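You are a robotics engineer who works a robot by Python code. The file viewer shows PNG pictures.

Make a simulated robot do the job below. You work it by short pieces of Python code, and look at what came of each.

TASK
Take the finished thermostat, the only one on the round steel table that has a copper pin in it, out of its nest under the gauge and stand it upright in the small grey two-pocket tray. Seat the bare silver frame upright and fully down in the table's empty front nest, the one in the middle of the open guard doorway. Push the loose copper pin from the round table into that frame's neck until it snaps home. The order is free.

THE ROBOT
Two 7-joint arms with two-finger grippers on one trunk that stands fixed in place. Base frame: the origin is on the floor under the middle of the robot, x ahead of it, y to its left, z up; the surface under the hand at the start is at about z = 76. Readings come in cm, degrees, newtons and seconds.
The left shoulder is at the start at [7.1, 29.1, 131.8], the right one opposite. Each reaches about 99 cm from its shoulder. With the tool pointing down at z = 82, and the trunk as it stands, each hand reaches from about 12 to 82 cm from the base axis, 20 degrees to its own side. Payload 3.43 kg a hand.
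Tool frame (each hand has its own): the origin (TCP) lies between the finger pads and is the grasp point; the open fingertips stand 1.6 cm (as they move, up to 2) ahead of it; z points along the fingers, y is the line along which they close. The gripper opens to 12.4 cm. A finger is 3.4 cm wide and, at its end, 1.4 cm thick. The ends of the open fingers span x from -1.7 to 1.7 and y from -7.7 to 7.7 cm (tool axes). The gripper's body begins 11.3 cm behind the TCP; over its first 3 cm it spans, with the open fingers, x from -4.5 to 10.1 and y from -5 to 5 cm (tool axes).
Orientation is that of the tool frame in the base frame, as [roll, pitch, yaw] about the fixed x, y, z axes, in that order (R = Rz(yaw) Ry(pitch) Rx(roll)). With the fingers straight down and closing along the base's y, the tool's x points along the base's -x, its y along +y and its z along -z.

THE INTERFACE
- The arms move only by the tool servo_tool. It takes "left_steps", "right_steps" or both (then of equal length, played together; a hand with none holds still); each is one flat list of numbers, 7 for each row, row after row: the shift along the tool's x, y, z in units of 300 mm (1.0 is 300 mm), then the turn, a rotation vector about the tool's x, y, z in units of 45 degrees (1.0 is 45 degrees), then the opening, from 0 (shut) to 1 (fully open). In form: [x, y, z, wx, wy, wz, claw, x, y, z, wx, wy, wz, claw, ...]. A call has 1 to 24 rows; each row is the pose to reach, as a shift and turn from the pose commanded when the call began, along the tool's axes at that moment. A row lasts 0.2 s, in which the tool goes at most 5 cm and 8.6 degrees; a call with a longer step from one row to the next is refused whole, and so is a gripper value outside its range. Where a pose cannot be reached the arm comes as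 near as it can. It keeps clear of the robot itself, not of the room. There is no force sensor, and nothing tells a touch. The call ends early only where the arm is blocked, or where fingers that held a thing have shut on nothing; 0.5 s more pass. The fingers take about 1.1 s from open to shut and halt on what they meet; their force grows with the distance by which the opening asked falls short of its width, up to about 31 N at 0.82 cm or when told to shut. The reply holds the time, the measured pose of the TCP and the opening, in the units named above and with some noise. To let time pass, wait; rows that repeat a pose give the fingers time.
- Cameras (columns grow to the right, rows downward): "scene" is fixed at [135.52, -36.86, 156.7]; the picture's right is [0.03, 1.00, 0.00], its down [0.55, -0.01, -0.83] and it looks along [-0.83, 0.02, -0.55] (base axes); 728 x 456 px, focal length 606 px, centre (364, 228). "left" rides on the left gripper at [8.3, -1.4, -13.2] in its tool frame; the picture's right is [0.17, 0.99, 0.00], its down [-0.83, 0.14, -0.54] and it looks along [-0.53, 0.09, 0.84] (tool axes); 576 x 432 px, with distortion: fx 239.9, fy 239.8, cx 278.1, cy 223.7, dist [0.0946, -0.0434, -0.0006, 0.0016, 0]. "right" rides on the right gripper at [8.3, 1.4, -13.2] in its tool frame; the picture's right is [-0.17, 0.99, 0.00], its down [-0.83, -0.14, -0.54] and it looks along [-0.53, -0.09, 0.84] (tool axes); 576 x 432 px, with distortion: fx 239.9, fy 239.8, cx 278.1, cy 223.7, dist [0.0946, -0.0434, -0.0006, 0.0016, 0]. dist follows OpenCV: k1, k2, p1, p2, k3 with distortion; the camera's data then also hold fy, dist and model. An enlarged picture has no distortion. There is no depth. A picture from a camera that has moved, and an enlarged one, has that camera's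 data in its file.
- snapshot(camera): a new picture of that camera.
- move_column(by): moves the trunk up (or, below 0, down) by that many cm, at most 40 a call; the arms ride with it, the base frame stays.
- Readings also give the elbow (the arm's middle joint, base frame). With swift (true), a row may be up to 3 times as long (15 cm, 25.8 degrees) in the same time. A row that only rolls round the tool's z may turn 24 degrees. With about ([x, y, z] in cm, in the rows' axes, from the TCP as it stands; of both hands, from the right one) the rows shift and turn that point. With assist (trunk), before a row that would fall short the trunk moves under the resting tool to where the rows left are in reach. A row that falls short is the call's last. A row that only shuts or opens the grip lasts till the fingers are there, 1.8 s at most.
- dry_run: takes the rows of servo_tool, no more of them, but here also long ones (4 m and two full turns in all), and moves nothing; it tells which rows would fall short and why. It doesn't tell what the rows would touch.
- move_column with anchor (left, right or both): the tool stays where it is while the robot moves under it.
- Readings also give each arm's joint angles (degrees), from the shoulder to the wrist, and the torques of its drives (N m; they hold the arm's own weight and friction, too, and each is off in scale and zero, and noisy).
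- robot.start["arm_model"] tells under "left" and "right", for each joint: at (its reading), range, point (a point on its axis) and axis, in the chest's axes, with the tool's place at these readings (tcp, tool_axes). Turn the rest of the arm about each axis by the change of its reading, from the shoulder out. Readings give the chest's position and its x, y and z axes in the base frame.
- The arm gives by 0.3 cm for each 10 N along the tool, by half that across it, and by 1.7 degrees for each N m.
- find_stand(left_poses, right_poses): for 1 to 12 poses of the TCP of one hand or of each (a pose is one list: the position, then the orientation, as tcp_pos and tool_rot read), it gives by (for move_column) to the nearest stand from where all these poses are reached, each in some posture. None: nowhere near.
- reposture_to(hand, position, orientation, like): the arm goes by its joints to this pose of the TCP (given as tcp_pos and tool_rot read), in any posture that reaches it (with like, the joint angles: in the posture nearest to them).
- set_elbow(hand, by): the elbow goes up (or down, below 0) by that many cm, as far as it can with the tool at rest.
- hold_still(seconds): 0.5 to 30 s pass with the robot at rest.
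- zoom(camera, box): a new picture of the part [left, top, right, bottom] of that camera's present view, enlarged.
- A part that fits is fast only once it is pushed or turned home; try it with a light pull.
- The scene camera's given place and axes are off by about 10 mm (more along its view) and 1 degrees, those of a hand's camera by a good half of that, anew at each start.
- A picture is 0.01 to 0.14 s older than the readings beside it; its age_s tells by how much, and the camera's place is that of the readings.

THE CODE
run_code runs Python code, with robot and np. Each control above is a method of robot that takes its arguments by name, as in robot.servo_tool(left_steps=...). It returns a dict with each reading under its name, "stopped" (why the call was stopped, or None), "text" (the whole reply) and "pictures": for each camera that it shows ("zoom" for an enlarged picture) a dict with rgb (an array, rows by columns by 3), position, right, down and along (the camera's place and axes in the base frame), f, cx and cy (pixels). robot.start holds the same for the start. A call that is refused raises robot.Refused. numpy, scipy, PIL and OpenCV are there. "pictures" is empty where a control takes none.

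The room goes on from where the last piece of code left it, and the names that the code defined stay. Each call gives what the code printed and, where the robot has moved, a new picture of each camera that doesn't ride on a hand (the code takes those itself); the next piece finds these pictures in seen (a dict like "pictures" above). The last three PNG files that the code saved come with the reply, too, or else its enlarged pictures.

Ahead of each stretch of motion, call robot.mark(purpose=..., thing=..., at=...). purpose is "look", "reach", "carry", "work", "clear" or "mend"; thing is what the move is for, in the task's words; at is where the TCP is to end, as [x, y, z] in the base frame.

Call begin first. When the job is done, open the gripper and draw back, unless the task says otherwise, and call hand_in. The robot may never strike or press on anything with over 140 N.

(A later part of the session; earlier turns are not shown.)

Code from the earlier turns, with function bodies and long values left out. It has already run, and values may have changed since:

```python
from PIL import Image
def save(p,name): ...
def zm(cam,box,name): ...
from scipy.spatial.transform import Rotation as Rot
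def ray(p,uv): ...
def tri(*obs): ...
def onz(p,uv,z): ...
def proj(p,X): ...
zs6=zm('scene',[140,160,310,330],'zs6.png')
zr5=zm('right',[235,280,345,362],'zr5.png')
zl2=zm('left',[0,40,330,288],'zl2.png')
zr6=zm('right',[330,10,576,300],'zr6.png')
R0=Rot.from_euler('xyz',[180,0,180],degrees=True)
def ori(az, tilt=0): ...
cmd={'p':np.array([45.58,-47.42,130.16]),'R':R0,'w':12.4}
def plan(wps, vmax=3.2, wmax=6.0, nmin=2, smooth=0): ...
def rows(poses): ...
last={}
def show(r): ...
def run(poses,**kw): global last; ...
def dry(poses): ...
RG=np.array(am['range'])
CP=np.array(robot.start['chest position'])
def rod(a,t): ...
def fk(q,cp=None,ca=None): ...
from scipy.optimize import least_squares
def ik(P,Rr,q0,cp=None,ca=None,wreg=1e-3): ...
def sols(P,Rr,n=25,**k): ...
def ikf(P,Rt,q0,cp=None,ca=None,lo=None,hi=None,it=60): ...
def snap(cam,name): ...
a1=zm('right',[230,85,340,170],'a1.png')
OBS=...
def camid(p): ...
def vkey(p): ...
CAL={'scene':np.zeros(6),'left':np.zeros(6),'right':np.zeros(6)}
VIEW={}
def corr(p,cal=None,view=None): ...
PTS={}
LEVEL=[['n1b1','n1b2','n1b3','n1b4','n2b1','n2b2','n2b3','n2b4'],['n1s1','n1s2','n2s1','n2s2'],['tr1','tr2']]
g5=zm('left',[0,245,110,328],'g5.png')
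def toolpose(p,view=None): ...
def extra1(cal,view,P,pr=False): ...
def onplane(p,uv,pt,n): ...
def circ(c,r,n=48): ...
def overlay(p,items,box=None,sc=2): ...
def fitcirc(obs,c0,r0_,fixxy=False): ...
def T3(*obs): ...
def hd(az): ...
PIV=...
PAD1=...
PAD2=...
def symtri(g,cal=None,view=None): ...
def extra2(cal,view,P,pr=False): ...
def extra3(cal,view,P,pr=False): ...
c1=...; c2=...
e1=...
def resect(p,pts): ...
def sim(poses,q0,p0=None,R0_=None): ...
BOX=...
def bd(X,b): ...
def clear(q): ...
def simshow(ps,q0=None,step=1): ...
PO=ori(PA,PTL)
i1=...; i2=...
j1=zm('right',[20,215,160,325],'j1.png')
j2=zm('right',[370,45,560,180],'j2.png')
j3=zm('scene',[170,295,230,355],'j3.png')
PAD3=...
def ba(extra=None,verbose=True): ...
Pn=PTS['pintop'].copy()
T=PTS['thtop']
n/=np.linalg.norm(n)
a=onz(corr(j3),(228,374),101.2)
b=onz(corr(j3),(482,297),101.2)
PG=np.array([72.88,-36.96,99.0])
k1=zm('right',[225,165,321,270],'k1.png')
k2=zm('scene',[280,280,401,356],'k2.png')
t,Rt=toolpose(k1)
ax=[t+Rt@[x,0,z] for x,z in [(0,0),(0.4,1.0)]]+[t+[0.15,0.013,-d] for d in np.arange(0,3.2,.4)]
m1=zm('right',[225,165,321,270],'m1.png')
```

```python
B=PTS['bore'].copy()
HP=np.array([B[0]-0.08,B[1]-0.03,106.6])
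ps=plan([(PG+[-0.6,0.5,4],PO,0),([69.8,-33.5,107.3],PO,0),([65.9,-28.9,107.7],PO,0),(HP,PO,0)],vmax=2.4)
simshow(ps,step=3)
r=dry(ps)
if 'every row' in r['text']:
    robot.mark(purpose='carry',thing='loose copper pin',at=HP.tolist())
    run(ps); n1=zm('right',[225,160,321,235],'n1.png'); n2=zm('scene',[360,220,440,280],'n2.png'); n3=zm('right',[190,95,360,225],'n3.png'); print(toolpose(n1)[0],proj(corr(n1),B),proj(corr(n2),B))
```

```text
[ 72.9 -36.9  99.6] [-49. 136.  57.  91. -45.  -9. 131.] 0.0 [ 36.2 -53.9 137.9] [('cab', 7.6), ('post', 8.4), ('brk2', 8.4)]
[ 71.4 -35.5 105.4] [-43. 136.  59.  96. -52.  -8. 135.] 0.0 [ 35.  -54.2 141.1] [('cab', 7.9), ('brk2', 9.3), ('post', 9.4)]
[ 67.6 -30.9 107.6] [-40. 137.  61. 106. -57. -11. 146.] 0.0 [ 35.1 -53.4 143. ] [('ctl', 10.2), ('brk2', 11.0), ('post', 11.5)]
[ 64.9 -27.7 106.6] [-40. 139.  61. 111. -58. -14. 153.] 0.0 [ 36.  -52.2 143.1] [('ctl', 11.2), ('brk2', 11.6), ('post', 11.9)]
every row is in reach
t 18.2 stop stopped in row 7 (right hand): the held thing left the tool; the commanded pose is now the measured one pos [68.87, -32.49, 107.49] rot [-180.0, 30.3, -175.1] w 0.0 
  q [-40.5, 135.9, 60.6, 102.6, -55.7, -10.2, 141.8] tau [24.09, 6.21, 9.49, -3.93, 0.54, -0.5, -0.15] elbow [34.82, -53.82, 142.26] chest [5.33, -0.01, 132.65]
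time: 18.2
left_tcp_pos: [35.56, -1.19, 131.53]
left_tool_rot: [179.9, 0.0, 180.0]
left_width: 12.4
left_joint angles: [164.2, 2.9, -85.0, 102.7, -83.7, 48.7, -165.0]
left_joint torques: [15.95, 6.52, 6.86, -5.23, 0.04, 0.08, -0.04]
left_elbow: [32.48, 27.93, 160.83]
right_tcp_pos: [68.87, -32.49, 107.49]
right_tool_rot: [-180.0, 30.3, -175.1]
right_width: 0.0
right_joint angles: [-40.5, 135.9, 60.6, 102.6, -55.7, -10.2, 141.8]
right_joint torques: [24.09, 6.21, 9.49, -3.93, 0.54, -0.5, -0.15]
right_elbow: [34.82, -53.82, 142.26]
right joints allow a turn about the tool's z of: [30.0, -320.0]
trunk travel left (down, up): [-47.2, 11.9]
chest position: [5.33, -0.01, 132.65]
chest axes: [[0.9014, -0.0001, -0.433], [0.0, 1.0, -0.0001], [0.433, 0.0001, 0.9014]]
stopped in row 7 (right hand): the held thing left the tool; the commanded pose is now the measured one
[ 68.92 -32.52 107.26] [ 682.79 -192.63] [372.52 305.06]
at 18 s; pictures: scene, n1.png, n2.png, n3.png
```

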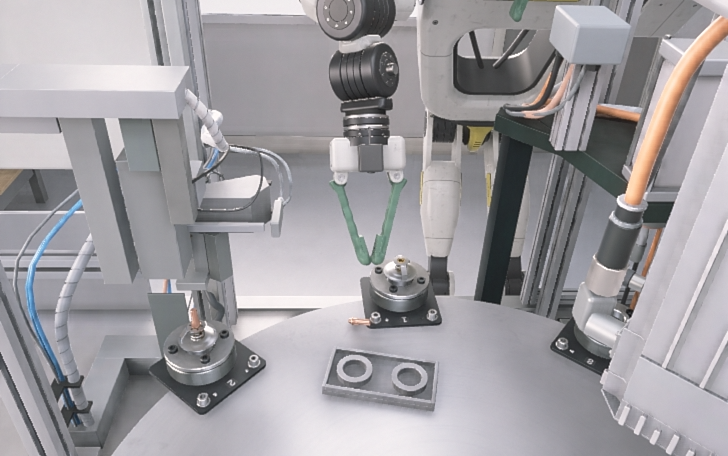

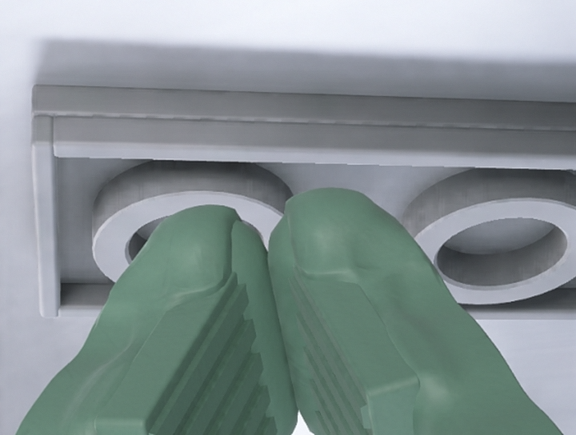

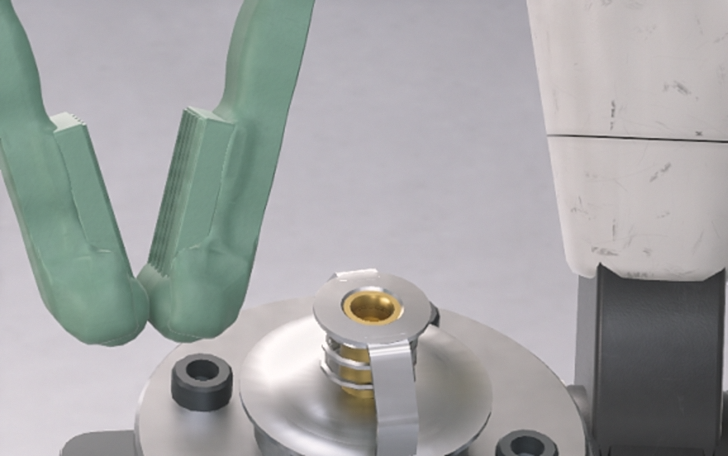

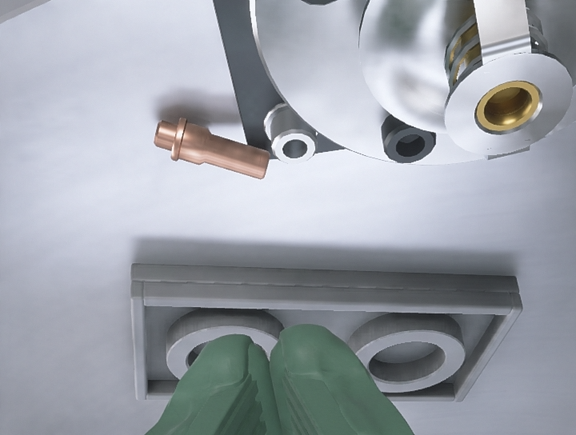

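```python
cmd.update(p=np.array([68.9,-32.5,107.35]),R=ori(4.9,30.3),w=0)
r5=snap('right','r5.png')
o1=zm('right',[205,105,301,177],'o1.png'); o2=zm('scene',[320,295,400,345],'o2.png'); print(toolpose(o1)[0],toolpose(r5)[0])
```

```text
[ 68.92 -32.52 107.26] [ 68.92 -32.52 107.26]
at 18 s; pictures: r5.png, o1.png, o2.png
```

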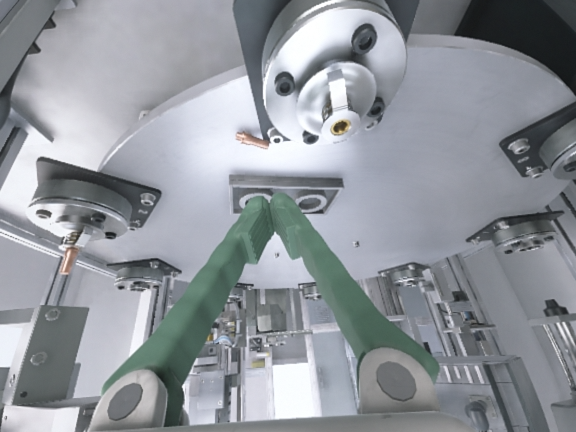

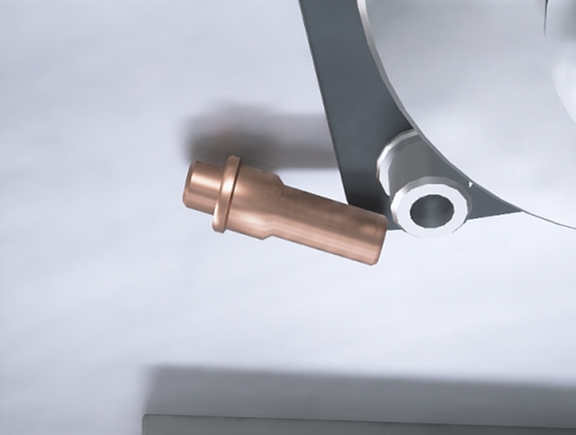

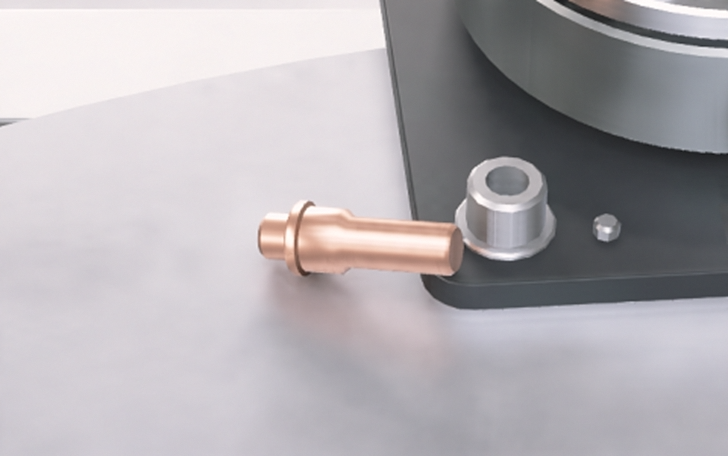

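```python
import time
time.sleep(2)
rr=robot.zoom(camera='scene',box=[320,295,400,345]);o3=rr['pictures']['zoom'];print(rr['text'],np.abs(o3['rgb'].astype(float)-o2['rgb'])[190:290,250:470].mean())
print([proj(corr(n3),PTS[n]) for n in ('n1s1','n1b4','bore')])
resect(n3,[(PTS['n1s1'],(294,149)),(PTS['n1b4'],(410,145)),(PTS['bore'],(509,107))])
e_top=T3((o1,(381,241)),(o2,(456,250)));e_bot=T3((o1,(189,184)),(o2,(264,236)));e_col=T3((o1,(227,194)),(o2,(299,238)))
print(e_top,e_bot,e_col);d=e_top[0]-e_bot[0];print(np.linalg.norm(d),d/np.linalg.norm(d))
print('bore',T3((n3,(509,107)),(n2,(372,305))))
```

```text
9.10 times; it has an f, cx and cy of its own 0.7938030303030303
[array([295.56, 147.19]), array([412.49, 142.82]), array([513.12, 100.67])]
resect [ 0.04 -0.07 -0.1  -0.09  0.03 -0.06] [-0.18  0.58 -0.11  1.14  0.28 -1.41] [ 68.81 -32.46 107.27]
(array([ 71.91, -32.38,  97.04]), [0.0, 0.0]) (array([ 70.92, -35.36,  96.41]), [0.03, 0.03]) (array([ 71.09, -34.8 ,  96.52]), [0.04, 0.04])
3.209705597791058 [0.31 0.93 0.2 ]
bore (array([ 65.03, -27.7 , 103.03]), [0.0, 0.0])
at 18 s; pictures: 107_zoom.png
```

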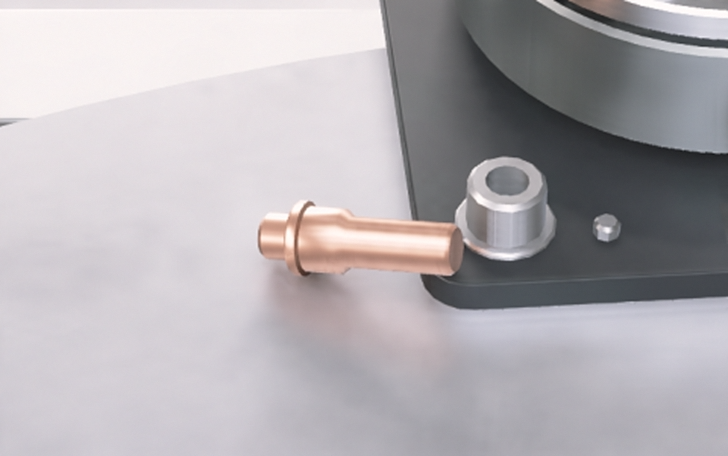

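```python
qc=np.array(last['right_joint angles'])
lo=RG[:,0]+0.3;hi=RG[:,1]-0.3;lo[1]=95
def lean(az,tau,beta):
    # tau: fingers toward heading; beta: fingers swung toward the heading's right side
    return Rot.from_euler('z',az,degrees=True)*Rot.from_euler('x',-beta,degrees=True)*Rot.from_euler('y',-tau,degrees=True)*R0
print(lean(72,0,10).as_matrix()[:,2])
for P in ([71,-35,97.8],[70.5,-38,97.7],[71,-41,97.7]):
    print(P)
    for az in (72,45,20):
      for beta in (0,5,10):
        s=''
        for tau in (0,4,8,12,16,20):
            q,e=ikf(np.array(P),lean(az,tau,beta).as_matrix(),qc,lo=lo,hi=hi,it=120); s+=f' {tau}:{e:4.1f}'
        print('  az',az,'beta',beta,s)
print('insertion')
for dz in (0,-10):
  for tilt in (85,90,95,100,105):
    s=''
    for az in (10,20,30,40,50,60):
        q,e=ikf(np.array([64.2,-28.2,105.4]),ori(az,tilt).as_matrix(),qc,cp=CP+[0,0,dz],lo=lo,hi=hi,it=120); s+=f' {az}:{e:4.1f}{fk(q,CP+[0,0,dz])[2][3].round(0)}'
    print(dz,tilt,s)
```

```text
[ 0.17 -0.05 -0.98]
[71, -35, 97.8]
  az 72 beta 0  0: 3.3 4: 2.4 8: 1.3 12: 0.4 16: 0.0 20: 0.0
  az 72 beta 5  0: 2.0 4: 0.8 8: 0.0 12: 0.0 16: 0.0 20: 0.0
  az 72 beta 10  0: 0.6 4: 0.0 8: 0.0 12: 0.0 16: 0.0 20: 0.0
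  az 45 beta 0  0: 3.3 4: 2.0 8: 0.4 12: 0.0 16: 0.0 20: 0.0
  az 45 beta 5  0: 2.7 4: 1.2 8: 0.0 12: 0.0 16: 0.0 20: 0.0
  az 45 beta 10  0: 2.2 4: 0.7 8: 0.0 12: 0.0 16: 0.0 20: 0.0
  az 20 beta 0  0: 3.3 4: 1.9 8: 0.2 12: 0.0 16: 0.0 20: 0.0
  az 20 beta 5  0: 3.5 4: 2.1 8: 0.5 12: 0.0 16: 0.0 20: 0.0
  az 20 beta 10  0: 3.9 4: 2.4 8: 0.9 12: 0.0 16: 0.0 20: 0.0
[70.5, -38, 97.7]
  az 72 beta 0  0: 2.2 4: 1.3 8: 0.5 12: 0.0 16: 0.0 20: 0.0
  az 72 beta 5  0: 0.8 4: 0.0 8: 0.0 12: 0.0 16: 0.0 20: 0.0
  az 72 beta 10  0: 0.0 4: 0.0 8: 0.0 12: 0.0 16: 0.0 20: 0.0
  az 45 beta 0  0: 2.2 4: 0.9 8: 0.0 12: 0.0 16: 0.0 20: 0.0
  az 45 beta 5  0: 1.5 4: 0.1 8: 0.0 12: 0.0 16: 0.0 20: 0.0
  az 45 beta 10  0: 0.9 4: 0.0 8: 0.0 12: 0.0 16: 0.0 20: 0.0
  az 20 beta 0  0: 2.2 4: 0.7 8: 0.0 12: 0.0 16: 0.0 20: 0.0
  az 20 beta 5  0: 2.3 4: 0.8 8: 0.0 12: 0.0 16: 0.0 20: 0.0
  az 20 beta 10  0: 2.6 4: 1.1 8: 0.0 12: 0.0 16: 0.0 20: 0.0
[71, -41, 97.7]
  az 72 beta 0  0: 2.0 4: 1.2 8: 0.5 12: 0.0 16: 0.0 20: 0.0
  az 72 beta 5  0: 0.4 4: 0.0 8: 0.0 12: 0.0 16: 0.0 20: 0.0
  az 72 beta 10  0: 0.0 4: 0.0 8: 0.0 12: 0.0 16: 0.0 20: 0.0
  az 45 beta 0  0: 2.0 4: 0.7 8: 0.0 12: 0.0 16: 0.0 20: 0.0
  az 45 beta 5  0: 1.1 4: 0.0 8: 0.0 12: 0.0 16: 0.0 20: 0.0
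  az 45 beta 10  0: 0.3 4: 0.0 8: 0.0 12: 0.0 16: 0.0 20: 0.0
  az 20 beta 0  0: 2.0 4: 0.5 8: 0.0 12: 0.0 16: 0.0 20: 0.0
  az 20 beta 5  0: 1.9 4: 0.4 8: 0.0 12: 0.0 16: 0.0 20: 0.0
  az 20 beta 10  0: 2.0 4: 0.5 8: 0.0 12: 0.0 16: 0.0 20: 0.0
insertion
0 85  10: 0.6[ 36. -54. 128.] 20: 0.0[ 32. -59. 128.] 30: 0.0[ 28. -61. 129.] 40: 0.0[ 27. -62. 129.] 50: 0.0[ 27. -62. 129.] 60: 0.0[ 28. -61. 129.]
0 90  10: 2.3[ 36. -54. 128.] 20: 0.0[ 36. -55. 128.] 30: 0.0[ 31. -59. 128.] 40: 0.0[ 29. -61. 129.] 50: 0.0[ 29. -61. 129.] 60: 0.0[ 31. -59. 129.]
0 95  10: 4.0[ 36. -55. 128.] 20: 1.8[ 36. -55. 128.] 30: 0.0[ 36. -55. 128.] 40: 0.0[ 33. -57. 128.] 50: 0.0[ 33. -57. 128.] 60: 0.1[ 36. -54. 128.]
0 100  10: 5.8[ 35. -55. 128.] 20: 3.7[ 35. -55. 128.] 30: 2.1[ 35. -55. 128.] 40: 1.2[ 35. -55. 128.] 50: 1.2[ 36. -55. 128.] 60: 2.0[ 36. -55. 128.]
0 105  10: 7.6[ 35. -56. 128.] 20: 5.6[ 35. -56. 128.] 30: 4.1[ 35. -56. 128.] 40: 3.3[ 35. -56. 128.] 50: 3.3[ 35. -55. 128.] 60: 4.0[ 35. -55. 128.]
-10 85  10: 0.0[ 29. -61. 119.] 20: 0.0[ 24. -64. 120.] 30: 0.0[ 22. -65. 120.] 40: 0.0[ 21. -65. 121.] 50: 0.0[ 21. -65. 121.] 60: 0.0[ 23. -64. 121.]
-10 90  10: 0.0[ 32. -59. 119.] 20: 0.0[ 26. -63. 119.] 30: 0.0[ 23. -64. 120.] 40: 0.0[ 22. -65. 120.] 50: 0.0[ 22. -65. 120.] 60: 0.0[ 24. -64. 120.]
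-10 95  10: 0.6[ 33. -57. 119.] 20: 0.0[ 28. -61. 119.] 30: 0.0[ 25. -63. 119.] 40: 0.0[ 23. -64. 119.] 50: 0.0[ 24. -64. 120.] 60: 0.0[ 25. -63. 119.]
-10 100  10: 2.0[ 33. -58. 119.] 20: 0.0[ 31. -59. 119.] 30: 0.0[ 27. -62. 119.] 40: 0.0[ 26. -63. 119.] 50: 0.0[ 26. -63. 119.] 60: 0.0[ 28. -62. 119.]
-10 105  10: 3.6[ 33. -58. 119.] 20: 0.9[ 33. -58. 118.] 30: 0.0[ 31. -60. 119.] 40: 0.0[ 29. -61. 119.] 50: 0.0[ 29. -61. 119.] 60: 0.0[ 31. -60. 119.]
at 18 s; pictures: none, as the robot has not moved
```

```python
def eul(Rr): return [float(v) for v in Rr.as_euler('xyz',degrees=True)]
for z in (140,130,120,110,100,90):
    s=''
    for x in (100,104,108,112,116,122):
        r=robot.find_stand(right_poses=[[x,-29,z]+eul(ori(0,85))]); s+=f" {x}:{r.get('by',r['text'][:40])}"
    print(z,s)
print(r)
```

```text
140  100:0.0 104:None 108:None 112:None 116:None 122:None
130  100:-10.0 104:None 108:None 112:None 116:None 122:None
120  100:-20.0 104:-20.0 108:None 112:None 116:None 122:None
110  100:-30.0 104:-30.0 108:-40.0 112:None 116:None 122:None
100  100:-40.0 104:-40.0 108:-40.0 112:None 116:None 122:None
90  100:-40.0 104:-40.0 108:-40.0 112:None 116:None 122:None
{'stopped': None, 'text': 'by: None', 'by': None, 'pictures': {}}
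at 18 s; pictures: scene
```

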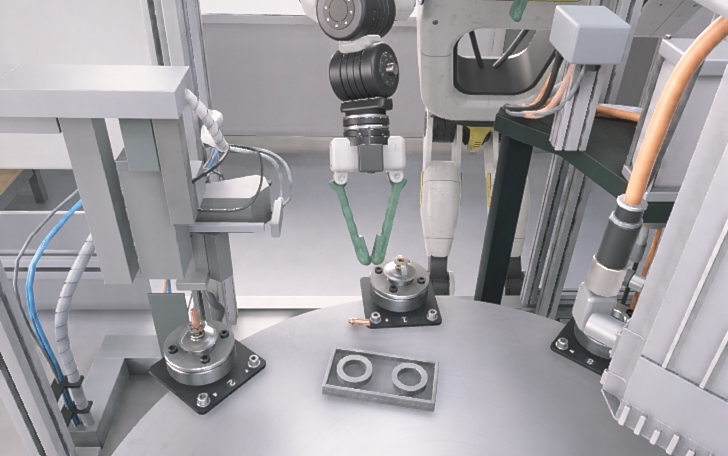

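```python
def maxx(z,by,tilt=85):
    a,b=80,112
    for i in range(7):
        m=(a+b)/2;r=robot.find_stand(right_poses=[[m,-29,z]+eul(ori(0,tilt))])['by']
        if r is not None and abs(r)<=abs(by):a=m
        else:b=m
    return a
t0=time.time()
for by in (0,-10,-20,-30):
    print(by,[(z,maxx(z,by)) for z in (128+by,100+by)],time.time()-t0)
```

```text
0 [(128, 91.5), (100, 83.75)] 0.6005828380584717
-10 [(118, 93.25), (90, 85.5)] 1.2158010005950928
-20 [(108, 95.0), (80, 87.0)] 1.865187168121338
-30 [(98, 97.75), (70, 90.0)] 2.5493242740631104
at 18 s; pictures: scene
```

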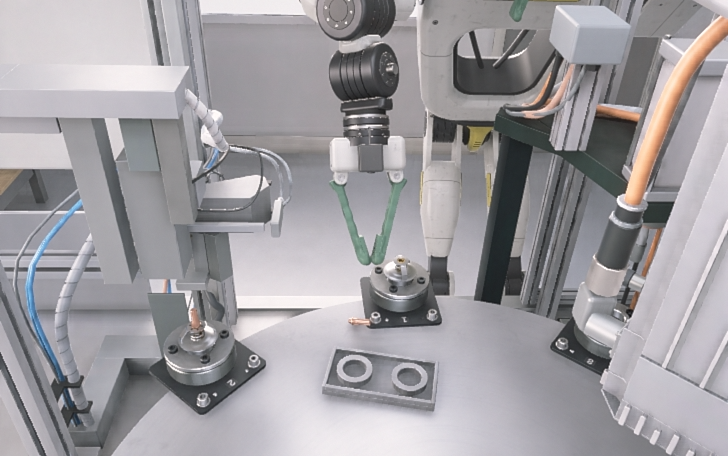

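```python
BOX.update({'table':([58,-65,76],[140,15,103.2]),'base':([41,-120,0],[160,60,81]),'lpost':([41,-2.5,76],[51,30,200]),'lhand':([24,-9,129],[41,30,168]),'torso':([-15,-19,90],[16,19,150]),'plat2':([53,-13,117],[70,0,138])})
def body(q):
    p,Rm,pts,axs=fk(q)
    arm=np.concatenate([np.linspace(pts[3]*.6+pts[2]*.4,pts[3],3)]+[np.linspace(pts[i],pts[i+1],6) for i in range(3,6)]+[np.linspace(pts[6],p-14*Rm[:,2],3)])
    hand=p+np.array([[0,0,0],[0,3,-5],[0,-3,-5],[0,3.5,-12],[0,-3.5,-12],[9,1.4,-14],[-3,0,-13]])@Rm.T
    return p,arm,hand
def clr(q,skip=()):
    p,arm,hand=body(q); d={k:min(bd(arm,b)-4.8,bd(hand,b)-2.5) for k,b in BOX.items() if k not in skip};k=min(d,key=d.get);return d[k],k
print('pick');sols([71,-38,97.7],ori(60,-4),n=20)
print('ins');sols([64.2,-28.2,105.4],ori(20,90),n=20)
def sweep(qa,qb,n=15):
    Q=np.linspace(qa,qb,n);P=np.array([fk(q)[0] for q in Q]);c=[clr(q) for q in Q]
    d=P[-1]-P[0];t=np.clip((P-P[0])@d/max(d@d,1e-6),0,1);dev=np.linalg.norm(P-P[0]-t[:,None]*d,axis=1).max()
    return min(c[1:]),dev,min(P[0,2],P[-1,2])-P[:,2].min(),P
for A,RA in (([62,-32,112],ori(20,45)),([58,-32,114],ori(20,55)),([55,-32,114],ori(30,60)),([50,-36,112],ori(20,40))):
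    qa=sim(plan([(A,RA,2)]),qc)[-1][0];print(A,qa.round(0),fk(qa)[2][3].round(0),clr(qa))
```

```text
pick
[ 119.   19. -110.   38.  -84.   14.   49.] elbow [ 44. -39. 133.]
[ 120.   19. -112.   39.  -83.   16.   49.] elbow [ 44. -39. 133.]
[ 123.   19. -121.   43.  -78.   23.   54.] elbow [ 44. -39. 135.]
[ 124.   19. -125.   45.  -76.   26.   56.] elbow [ 44. -39. 135.]
[ 129.   17. -139.   52.  -64.   35.   66.] elbow [ 44. -39. 138.]
[132.  -5. 143.  58.  47.  43. 149.] elbow [ 45. -28. 140.]
[130.  -6. 139.  56.  53.  41. 153.] elbow [ 45. -27. 139.]
[128.  -7. 134.  54.  59.  38. 158.] elbow [ 45. -27. 138.]
[124.  -8. 121.  47.  72.  30. 168.] elbow [ 45. -27. 135.]
[122.  -8. 117.  45.  75.  26. 171.] elbow [ 46. -27. 135.]
[122.  -8. 115.  45.  76.  26. 172.] elbow [ 46. -27. 134.]
ins
[ 24.   5.  17. 117. -39. -19.  20.] elbow [  9. -33.  93.]
[ 23.   8.  14. 117. -35. -18.  22.] elbow [  9. -35.  94.]
[ 22.  21.   2. 118. -19. -16.  28.] elbow [  8. -43.  96.]
[ 23.  32.  -9. 118.  -6. -15.  33.] elbow [  9. -49.  99.]
[ 24.  38. -17. 118.   2. -15.  36.] elbow [ 10. -52. 101.]
[ 28.  45. -26. 118.  10. -15.  39.] elbow [ 11. -56. 104.]
[ 28.  46. -27. 118.  11. -15.  39.] elbow [ 11. -56. 104.]
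[ 30.  48. -30. 118.  14. -15.  40.] elbow [ 12. -57. 105.]
[ 33.  51. -35. 118.  18. -15.  42.] elbow [ 13. -58. 106.]
[ 33.  51. -36. 118.  18. -16.  42.] elbow [ 13. -58. 107.]
[ 53.  60. -66. 117.  35. -18.  48.] elbow [ 18. -61. 113.]
[ 54.  60. -68. 117.  36. -18.  49.] elbow [ 18. -61. 113.]
[ 70.  62. -90. 117.  45. -20.  52.] elbow [ 22. -62. 117.]
[62, -32, 112] [-36. 116.  61. 125. -45. -19. 125.] [ 25. -63. 140.] (np.float64(4.203505690573016), 'btn')
[58, -32, 114] [-37. 105.  61. 136. -38. -29. 119.] [ 19. -66. 136.] (np.float64(7.06232474467225), 'btn')
[55, -32, 114] [-40.  94.  61. 138. -27. -19.  99.] [ 13. -67. 133.] (np.float64(8.714022782896665), 'table')
[50, -36, 112] [-26. 100.  62. 142. -60. -15. 129.] [ 16. -67. 137.] (np.float64(9.390219593169629), 'table')
at 18 s; pictures: none, as the robot has not moved
```

```python
RT,LC,HL=0.72,11.76,0.95
def crest(w):
    y=w/2+RT; return y,-10.45+np.sqrt(LC**2-(3.8-y)**2)
def ballsil(p,C,r,n=36):
    v=C-corr(p)['position'];v/=np.linalg.norm(v);a=np.cross(v,[0.1,0.2,1]);a/=np.linalg.norm(a);b=np.cross(v,a);t=np.linspace(0,2*np.pi,n,endpoint=False)
    return C+r*(np.cos(t)[:,None]*a+np.sin(t)[:,None]*b)
def tipov(p,hp,w,box,sc):
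    t,Rt=toolpose(hp);y,z=crest(w)
    return overlay(p,[ballsil(p,t+Rt@[sx*HL,sy*y,z],RT) for sx in (1,-1) for sy in (1,-1)],box,sc)
resect(k1,[(Pn,(283,257))]);resect(c1,[(PTS['frtop'],(268,179))])
ims=[tipov(n2,n1,0,[20,200,270,370],3),tipov(k2,k1,1.84,[225,170,475,340],3),tipov(k1,k1,1.84,[100,70,475,325],2),tipov(c2,c1,3.56,[180,130,555,385],2),tipov(c1,c1,3.56,[60,60,560,400],1.5),tipov(g5,a1,8.45,[50,40,550,380],1.5)]
Image.fromarray(np.vstack([np.hstack(ims[i:i+2]) for i in (0,2,4)])).save('ov.png')
for uv in ((411,200),(421,268),(432,280),(460,285),(720,270),(383,30)): print(uv,onz(corr(o2),uv,96.6))
for uv in ((424,283),(440,302),(465,308),(720,294)): print('low',uv,onz(corr(o2),uv,96.0))
for uv in ((300,0),(346,200)): print('low h',uv,onz(corr(o1),uv,96.0))
for uv in ((400,230),(520,211)): print('top h',uv,onz(corr(o1),uv,96.6))
print('tray corner',onz(corr(n3),(132,264),96.0),onz(corr(n3),(517,277),96.0))
print('edge',[onz(corr(r5),uv,96) for uv in ((245,75),(200,87),(150,118),(115,152))])
```

```text
resect [ 0.03 -0.01  0.    0.01  0.02 -0.  ] [ 0.05 -0.02] [ 72.83 -36.91  99.06]
resect [ 0.04  0.04  0.   -0.03  0.03  0.  ] [0.08 0.07] [ 73.11 -14.08 100.33]
(411, 200) [ 70.29 -33.02  96.6 ]
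(421, 268) [ 71.86 -32.92  96.6 ]
(432, 280) [ 72.13 -32.75  96.6 ]
(460, 285) [ 72.24 -32.32  96.6 ]
(720, 270) [ 71.93 -28.17  96.6 ]
(383, 30) [ 66.18 -33.35  96.6 ]
low (424, 283) [ 71.57 -32.84  96.  ]
low (440, 302) [ 72.  -32.6  96. ]
low (465, 308) [ 72.14 -32.21  96.  ]
low (720, 294) [ 71.85 -28.12  96.  ]
low h (300, 0) [ 68.15 -33.15  96.  ]
low h (346, 200) [ 71.96 -32.91  96.  ]
top h (400, 230) [ 72.15 -32.05  96.6 ]
top h (520, 211) [ 71.99 -30.05  96.6 ]
tray corner [ 76.97 -37.51  96.  ] [ 79.9  -23.46  96.  ]
edge [array([ 65.7 , -33.54,  96.  ]), array([ 66.29, -37.18,  96.  ]), array([ 68.61, -42.32,  96.  ]), array([ 72.08, -47.61,  96.  ])]
at 18 s; pictures: ov.png
```

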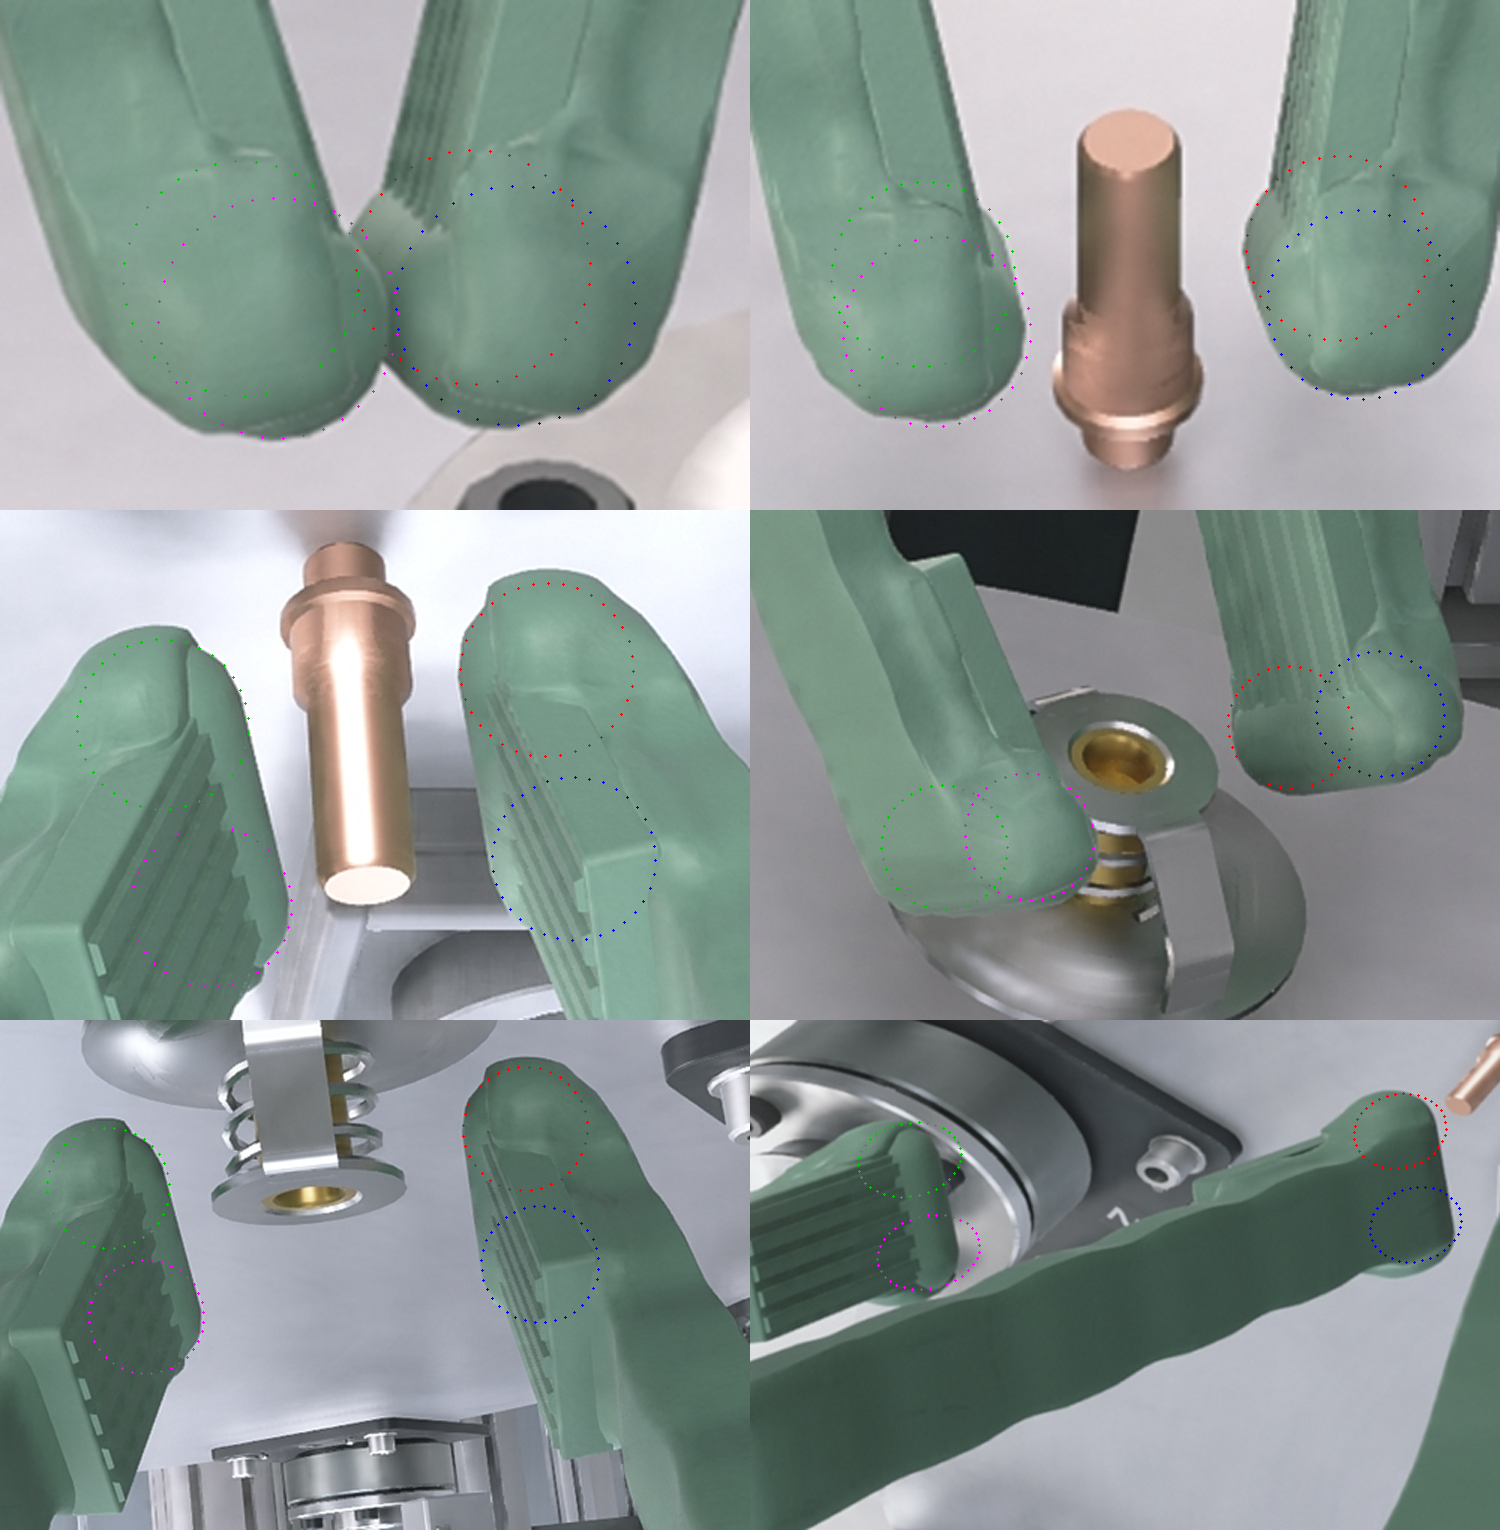

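```python
q=corr(zl2)
print('door foot',T3((zr6,(337,90)),(zl2,(482,178))))
for xd in (43,44.5):
    f_=onplane(q,(495,270),np.array([xd,0,0]),np.array([1,0,0]));b_=onz(q,(503,226),f_[2]);t_=onplane(q,(512,412),np.array([xd,0,0]),np.array([1,0,0]));print(f_,b_,t_)
p1=zm('left',[230,130,350,300],'p1.png')
for ua in ((543,70),(520,5),(528,118)):
    best=min(((T3((zs6,ua),(zr5,ub)),ub) for ub in [(452,165),(465,160),(480,170),(492,195),(499,230),(500,260),(495,290),(482,318),(460,343),(430,365)]),key=lambda a:a[0][1][0]);print(ua,best)
PB=e_bot[0].copy();U=(e_top[0]-PB);U/=np.linalg.norm(U);print(np.degrees(np.arctan2(U[1],U[0])))
def balls(p,Rr,w):
    y,z=crest(w);return p+Rr.apply([[sx*1.0,sy*y,z] for sx in (1,-1) for sy in (1,-1)])
def tcp_for(Cxy,Rr,w,x=0,zt=96.0):
    y,z=crest(w);p=np.r_[Cxy[:2],0]-Rr.apply([x,0,z]);p[2]+=zt+RT-balls(p,Rr,w)[:,2].min();return p
O1=lean(74,10,4)
P1=tcp_for(PB+0.25*U,O1,2.0,zt=96.03);print(P1,balls(P1,O1,2.0),balls(P1,O1,1.15))
O2=lean(45,9,0);P2=tcp_for(np.array([69.2,-38.3,0])+0.25*hd(45),O2,1.15,zt=96.2)
P3=tcp_for(np.array([69.2,-38.3,0])+1.9*hd(45),O2,1.0,x=1,zt=95.95);print(P2,P3)
ps=plan([(P1+[-0.3,-0.3,8],O1,2.2)])
qq=simshow(ps+[(P1,O1,2),(P2,O2,1),(P3,O2,1)],step=2)
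dry(ps+[(P1,O1,2),(P2,O2,1),(P3,O2,1)]);print(fk(qq)[2],fk(qq)[3])
```

```text
door foot (array([43.71,  0.41, 76.3 ]), [0.32, 0.32])
[ 43.     1.42 109.67] [ 38.89   1.34 109.67] [ 43.     1.89 127.26]
[ 44.5    1.79 106.44] [ 40.01   1.7  106.44] [ 44.5    2.3  125.68]
(543, 70) ((array([ 71.22, -42.81, 119.33]), [0.07, 0.07]), (492, 195))
(520, 5) ((array([ 67.67, -44.04, 120.77]), [0.05, 0.05]), (452, 165))
(528, 118) ((array([ 72.13, -43.44, 117.3 ]), [0.0, 0.0]), (465, 160))
71.5868376040289
[ 70.87 -35.3   98.15] [[ 69.08 -35.61  96.75]
 [ 72.38 -36.55  96.99]
 [ 69.6  -33.71  97.1 ]
 [ 72.9  -34.65  97.34]] [[ 69.48 -35.74  96.86]
 [ 71.97 -36.45  97.04]
 [ 70.   -33.84  97.21]
 [ 72.49 -34.55  97.39]]
[ 69.26 -38.24  98.1 ] [ 71.13 -36.37  97.84]
[ 68.9 -32.6 107.3] [-40. 136.  61. 102. -55.  -9. 140.] 0.0 [ 34.8 -54.  142.3] [('ctl', 9.7), ('brk2', 10.5), ('post', 10.6)]
[ 69.2 -33.  107.1] [-40. 136.  59.  99. -54.  -4. 127.] 0.0 [ 34.6 -54.2 142.4] [('ctl', 9.6), ('brk2', 10.0), ('cab', 10.1)]
[ 69.5 -33.5 106.9] [-40. 136.  58.  95. -53.   3. 113.] 0.0 [ 34.8 -53.8 142.7] [('cab', 8.6), ('brk2', 9.6), ('post', 9.7)]
[ 69.7 -34.  106.7] [-39. 138.  56.  90. -53.  11. 100.] 0.0 [ 35.4 -52.9 143.2] [('cab', 7.3), ('post', 9.4), ('brk2', 9.6)]
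[ 70.  -34.6 106.5] [-39. 141.  53.  84. -53.  18.  87.] 0.0 [ 36.4 -51.4 143.7] [('cab', 5.9), ('house', 9.1), ('post', 9.7)]
[ 70.3 -35.1 106.3] [-39. 145.  49.  78. -54.  25.  74.] 0.0 [ 37.7 -49.3 144.3] [('cab', 4.6), ('house', 7.9), ('post', 10.6)]
[ 70.5 -35.5 106.2] [-43. 147.  55.  70. -63.  27.  57.] 0.01 [ 39.1 -47.9 142.5] [('cab', 4.1), ('house', 7.1), ('post', 10.9)]
[ 70.9 -35.3  98.1] [-53. 147.  61.  66. -62.  21.  53.] 0.01 [ 40.6 -47.8 136.7] [('cab', 4.1), ('house', 6.6), ('table', 8.7)]
[ 71.1 -36.4  97.8] [-57. 147.  69.  63. -68.  15.  77.] 0.02 [ 40.9 -47.7 134.9] [('cab', 3.9), ('house', 6.2), ('table', 8.5)]
every row is in reach
[[  7.13 -21.72 131.78]
 [  7.13 -29.21 131.78]
 [ 16.73 -35.5  133.01]
 [ 40.91 -47.65 134.91]
 [ 66.39 -38.15 129.75]
 [ 68.4  -39.09 122.04]
 [ 69.   -38.48 116.61]] [[ 0.   -1.    0.  ]
 [-0.13  0.    0.99]
 [ 0.83 -0.54  0.11]
 [ 0.08  0.3   0.95]
 [ 0.49 -0.84  0.23]
 [ 0.84  0.53  0.15]
 [ 0.11  0.11 -0.99]]
at 18 s; pictures: scene, p1.png
```

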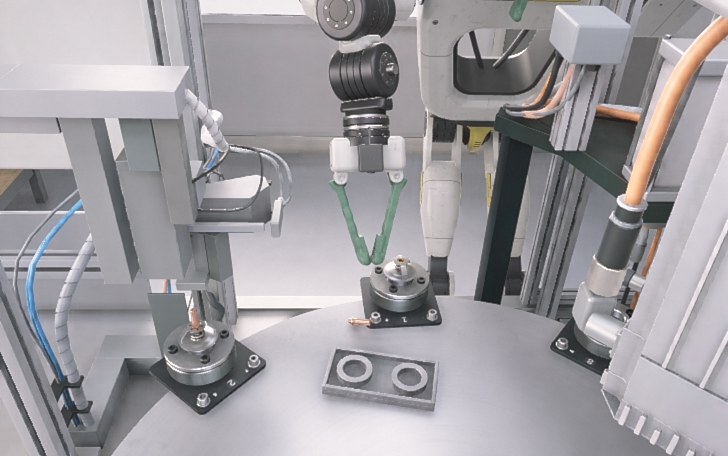

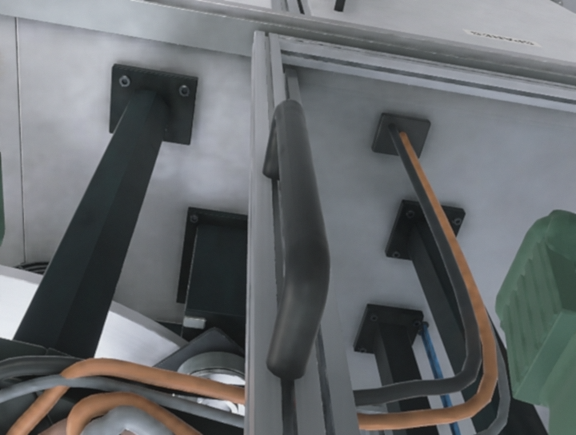

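```python
O1=lean(73,10,4.5)
P1=tcp_for(PB+0.2*U,O1,1.9,zt=96.05);print(P1,balls(P1,O1,1.9))
O1h=lean(73,11,7)
ps=plan([(P1+[-0.1,0.1,7.0],O1h,2.0)],wmax=7.5)
r=dry(ps)
if 'every row' in r['text']:
    robot.mark(purpose='mend',thing='loose copper pin',at=P1.tolist())
    run(ps); s1=zm('scene',[200,0,460,240],'s1.png'); r6=snap('right','r6.png'); print(toolpose(r6)[0],cmd['p'],eul(cmd['R']))
```

```text
[ 70.84 -35.34  98.17] [[ 69.11 -35.64  96.77]
 [ 72.3  -36.61  97.03]
 [ 69.66 -33.75  97.12]
 [ 72.84 -34.72  97.38]]
every row is in reach
t 21.0 stop None pos [70.59, -35.31, 105.29] rot [-172.9, 10.7, -105.8] w 1.78 
  q [-39.1, 147.2, 46.9, 76.1, -52.5, 26.3, 63.8] tau [27.26, 5.92, 7.59, -5.99, 0.36, 0.0, -0.16] elbow [38.31, -48.11, 144.12] chest [5.33, -0.04, 132.64]
[ 70.64 -35.24 105.17] [ 70.74 -35.24 105.17] [-172.8703192467227, 10.916996871307154, -105.64297404434235]
at 21 s; pictures: scene, s1.png, r6.png
```

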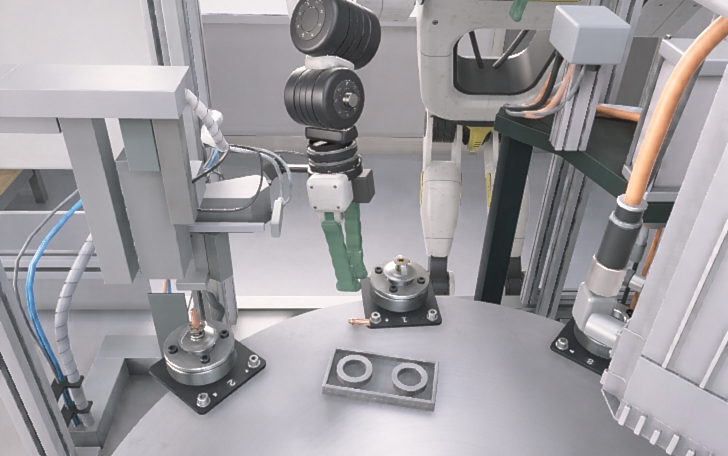

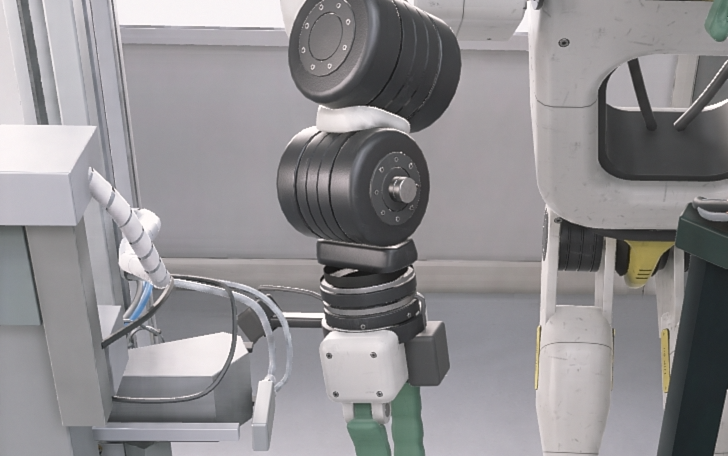

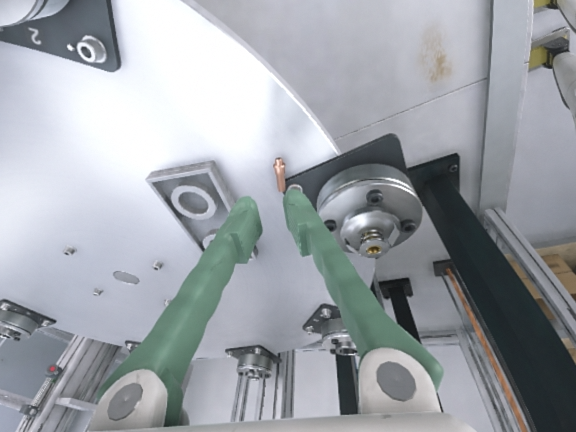

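```python
robot.mark(purpose='mend',thing='loose copper pin',at=P1.tolist())
r=robot.move_column(by=-5);last=r;print(r['text'])
t1=zm('right',[215,140,345,240],'t1.png'); t2=zm('scene',[310,275,431,351],'t2.png'); l3=snap('left','l3.png'); print(toolpose(t1)[0],Rot.from_matrix(toolpose(t1)[1]).as_euler('xyz',degrees=True),proj(corr(t1),PB),proj(corr(t1),PB+3.2*U))
```

```text
time: 22.2
left_tcp_pos: [35.46, -1.29, 126.53]
left_tool_rot: [179.9, -0.1, 180.0]
left_width: 12.4
left_joint angles: [168.3, 3.0, -83.6, 104.0, -83.6, 49.2, -163.2]
left_joint torques: [15.42, 6.02, 5.9, -5.16, 0.12, -0.01, 0.04]
left_elbow: [33.75, 27.85, 155.94]
right_tcp_pos: [70.74, -35.36, 100.33]
right_tool_rot: [-172.9, 10.7, -105.7]
right_width: 1.78
right_joint angles: [-33.0, 146.7, 44.0, 79.2, -50.2, 26.5, 65.9]
right_joint torques: [26.75, 6.54, 6.95, -5.76, 0.39, -0.16, -0.2]
right_elbow: [38.68, -48.16, 140.02]
trunk travel left (down, up): [-42.2, 16.9]
chest position: [6.47, 0.05, 127.6]
chest axes: [[0.8704, -0.0001, -0.4923], [0.0, 1.0, -0.0001], [0.4923, 0.0001, 0.8704]]
[ 70.8  -35.22 100.18] [-172.99   10.76 -105.78] [267.28 215.99] [286.86 364.18]
at 22 s; pictures: scene, t1.png, t2.png, l3.png
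```

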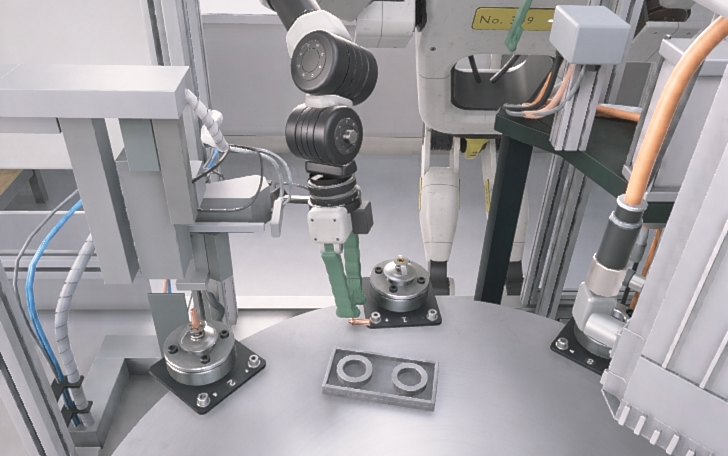

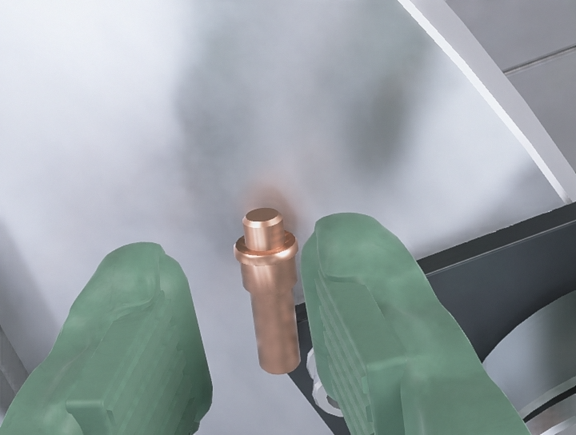

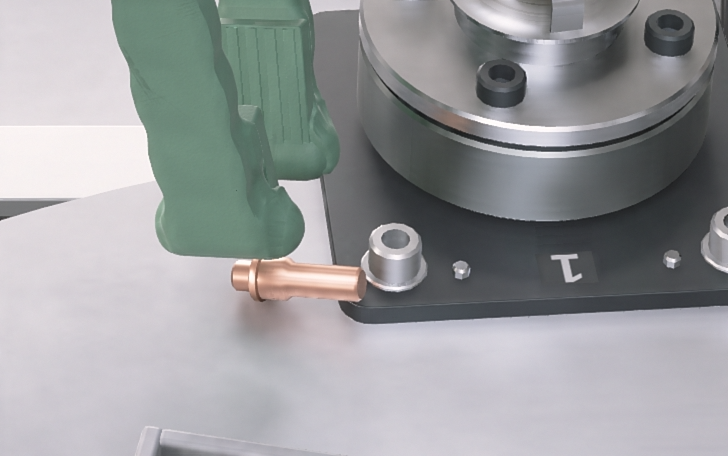

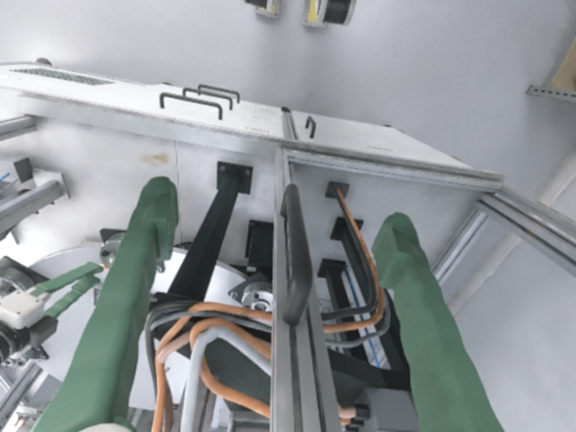

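```python
CP=np.array(last['chest position']);CA=np.array(last['chest axes']).T
resect(t1,[(PB,(261,214)),(PB+3.2*U,(280,362))])
cmd.update(p=np.array([70.76,-35.24,100.17]))
act=toolpose(t1)[0];off=cmd['p']-act;print('off',off)
P1=tcp_for(PB+0.2*U,O1,1.8,zt=96.03);print(P1)
ps=plan([(P1+off*[1,1,0],O1,2.0)],vmax=1.2)
r=dry(ps)
if 'every row' in r['text']:
    robot.mark(purpose='mend',thing='loose copper pin',at=P1.tolist())
    run(ps); u1=zm('right',[222,175,318,270],'u1.png'); u2=zm('scene',[320,285,400,345],'u2.png'); print(toolpose(u1)[0],proj(corr(u1),PB),proj(corr(u1),PB+3.2*U))
```

```text
resect [ 0.09  0.03 -0.01 -0.03  0.09 -0.02] [-0.37 -0.1   0.58  0.16] [ 70.7  -35.15 100.2 ]
off [ 0.06 -0.09 -0.03]
[ 70.84 -35.34  98.14]
every row is in reach
t 23.3 stop None pos [70.98, -35.44, 98.21] rot [-175.3, 9.6, -106.1] w 1.78 
  q [-39.2, 146.7, 51.3, 73.6, -57.4, 25.6, 60.2] tau [27.7, 5.55, 7.01, -4.95, 0.27, -0.17, -0.16] elbow [40.09, -48.28, 137.1] chest [6.48, 0.05, 127.62]
[ 71.02 -35.52  98.07] [315.56 159.39] [337.99 319.29]
at 23 s; pictures: scene, u1.png, u2.png
```

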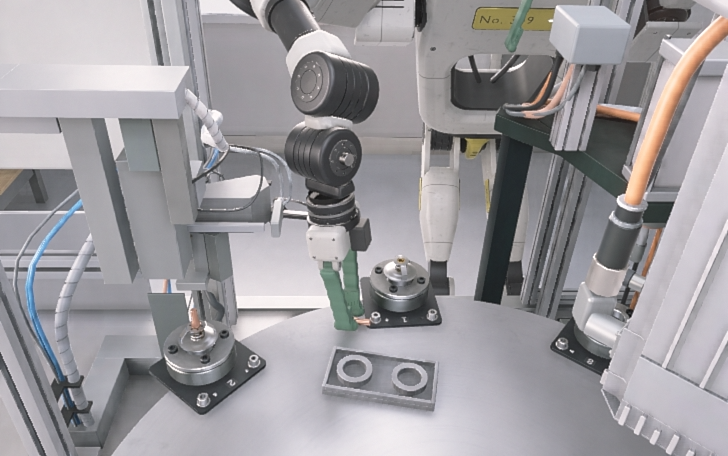

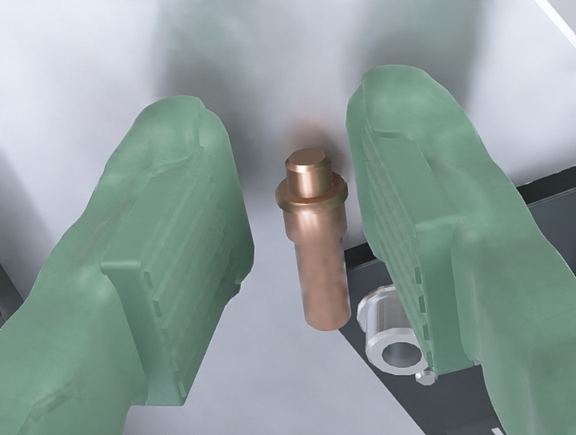

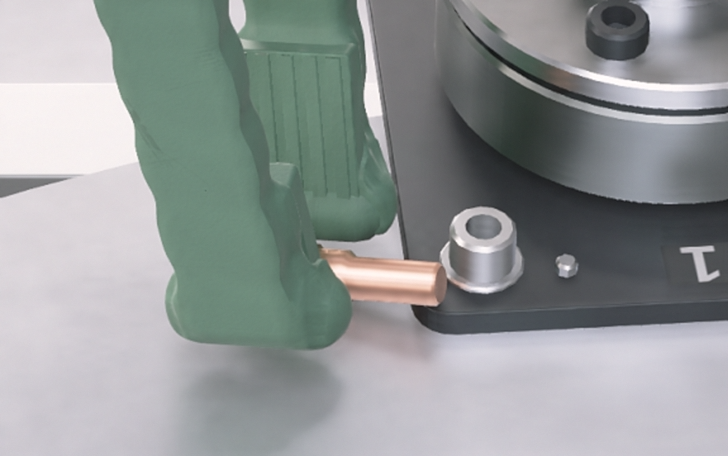

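```python
resect(u1,[(PB,(307,157)),(PB+3.2*U,(329,317)),(PTS['n1s1'],(400,354))])
t,Rt=toolpose(u1);Rr=Rot.from_matrix(Rt)
print(balls(t,Rr,1.78),[Rt.T@(PB+s*U-t) for s in (0,0.56,1.35,3.2)],crest(1.15))
Image.fromarray(tipov(u2,u1,1.78,[140,130,540,400],2)).save('ov.png')
```

```text
resect [ 0.12  0.03 -0.04 -0.02  0.11 -0.07] [-0.73  0.1   0.09 -0.14  0.9   0.08] [ 70.89 -35.46  98.12]
[[ 69.22 -35.78  96.73]
 [ 72.29 -36.71  96.99]
 [ 69.76 -33.89  97.08]
 [ 72.83 -34.82  97.33]] [array([0.2 , 0.14, 1.7 ]), array([-0.36,  0.11,  1.68]), array([-1.15,  0.08,  1.67]), array([-3.  , -0.  ,  1.62])] (1.295, np.float64(1.0401077018450966))
at 23 s; pictures: ov.png
```

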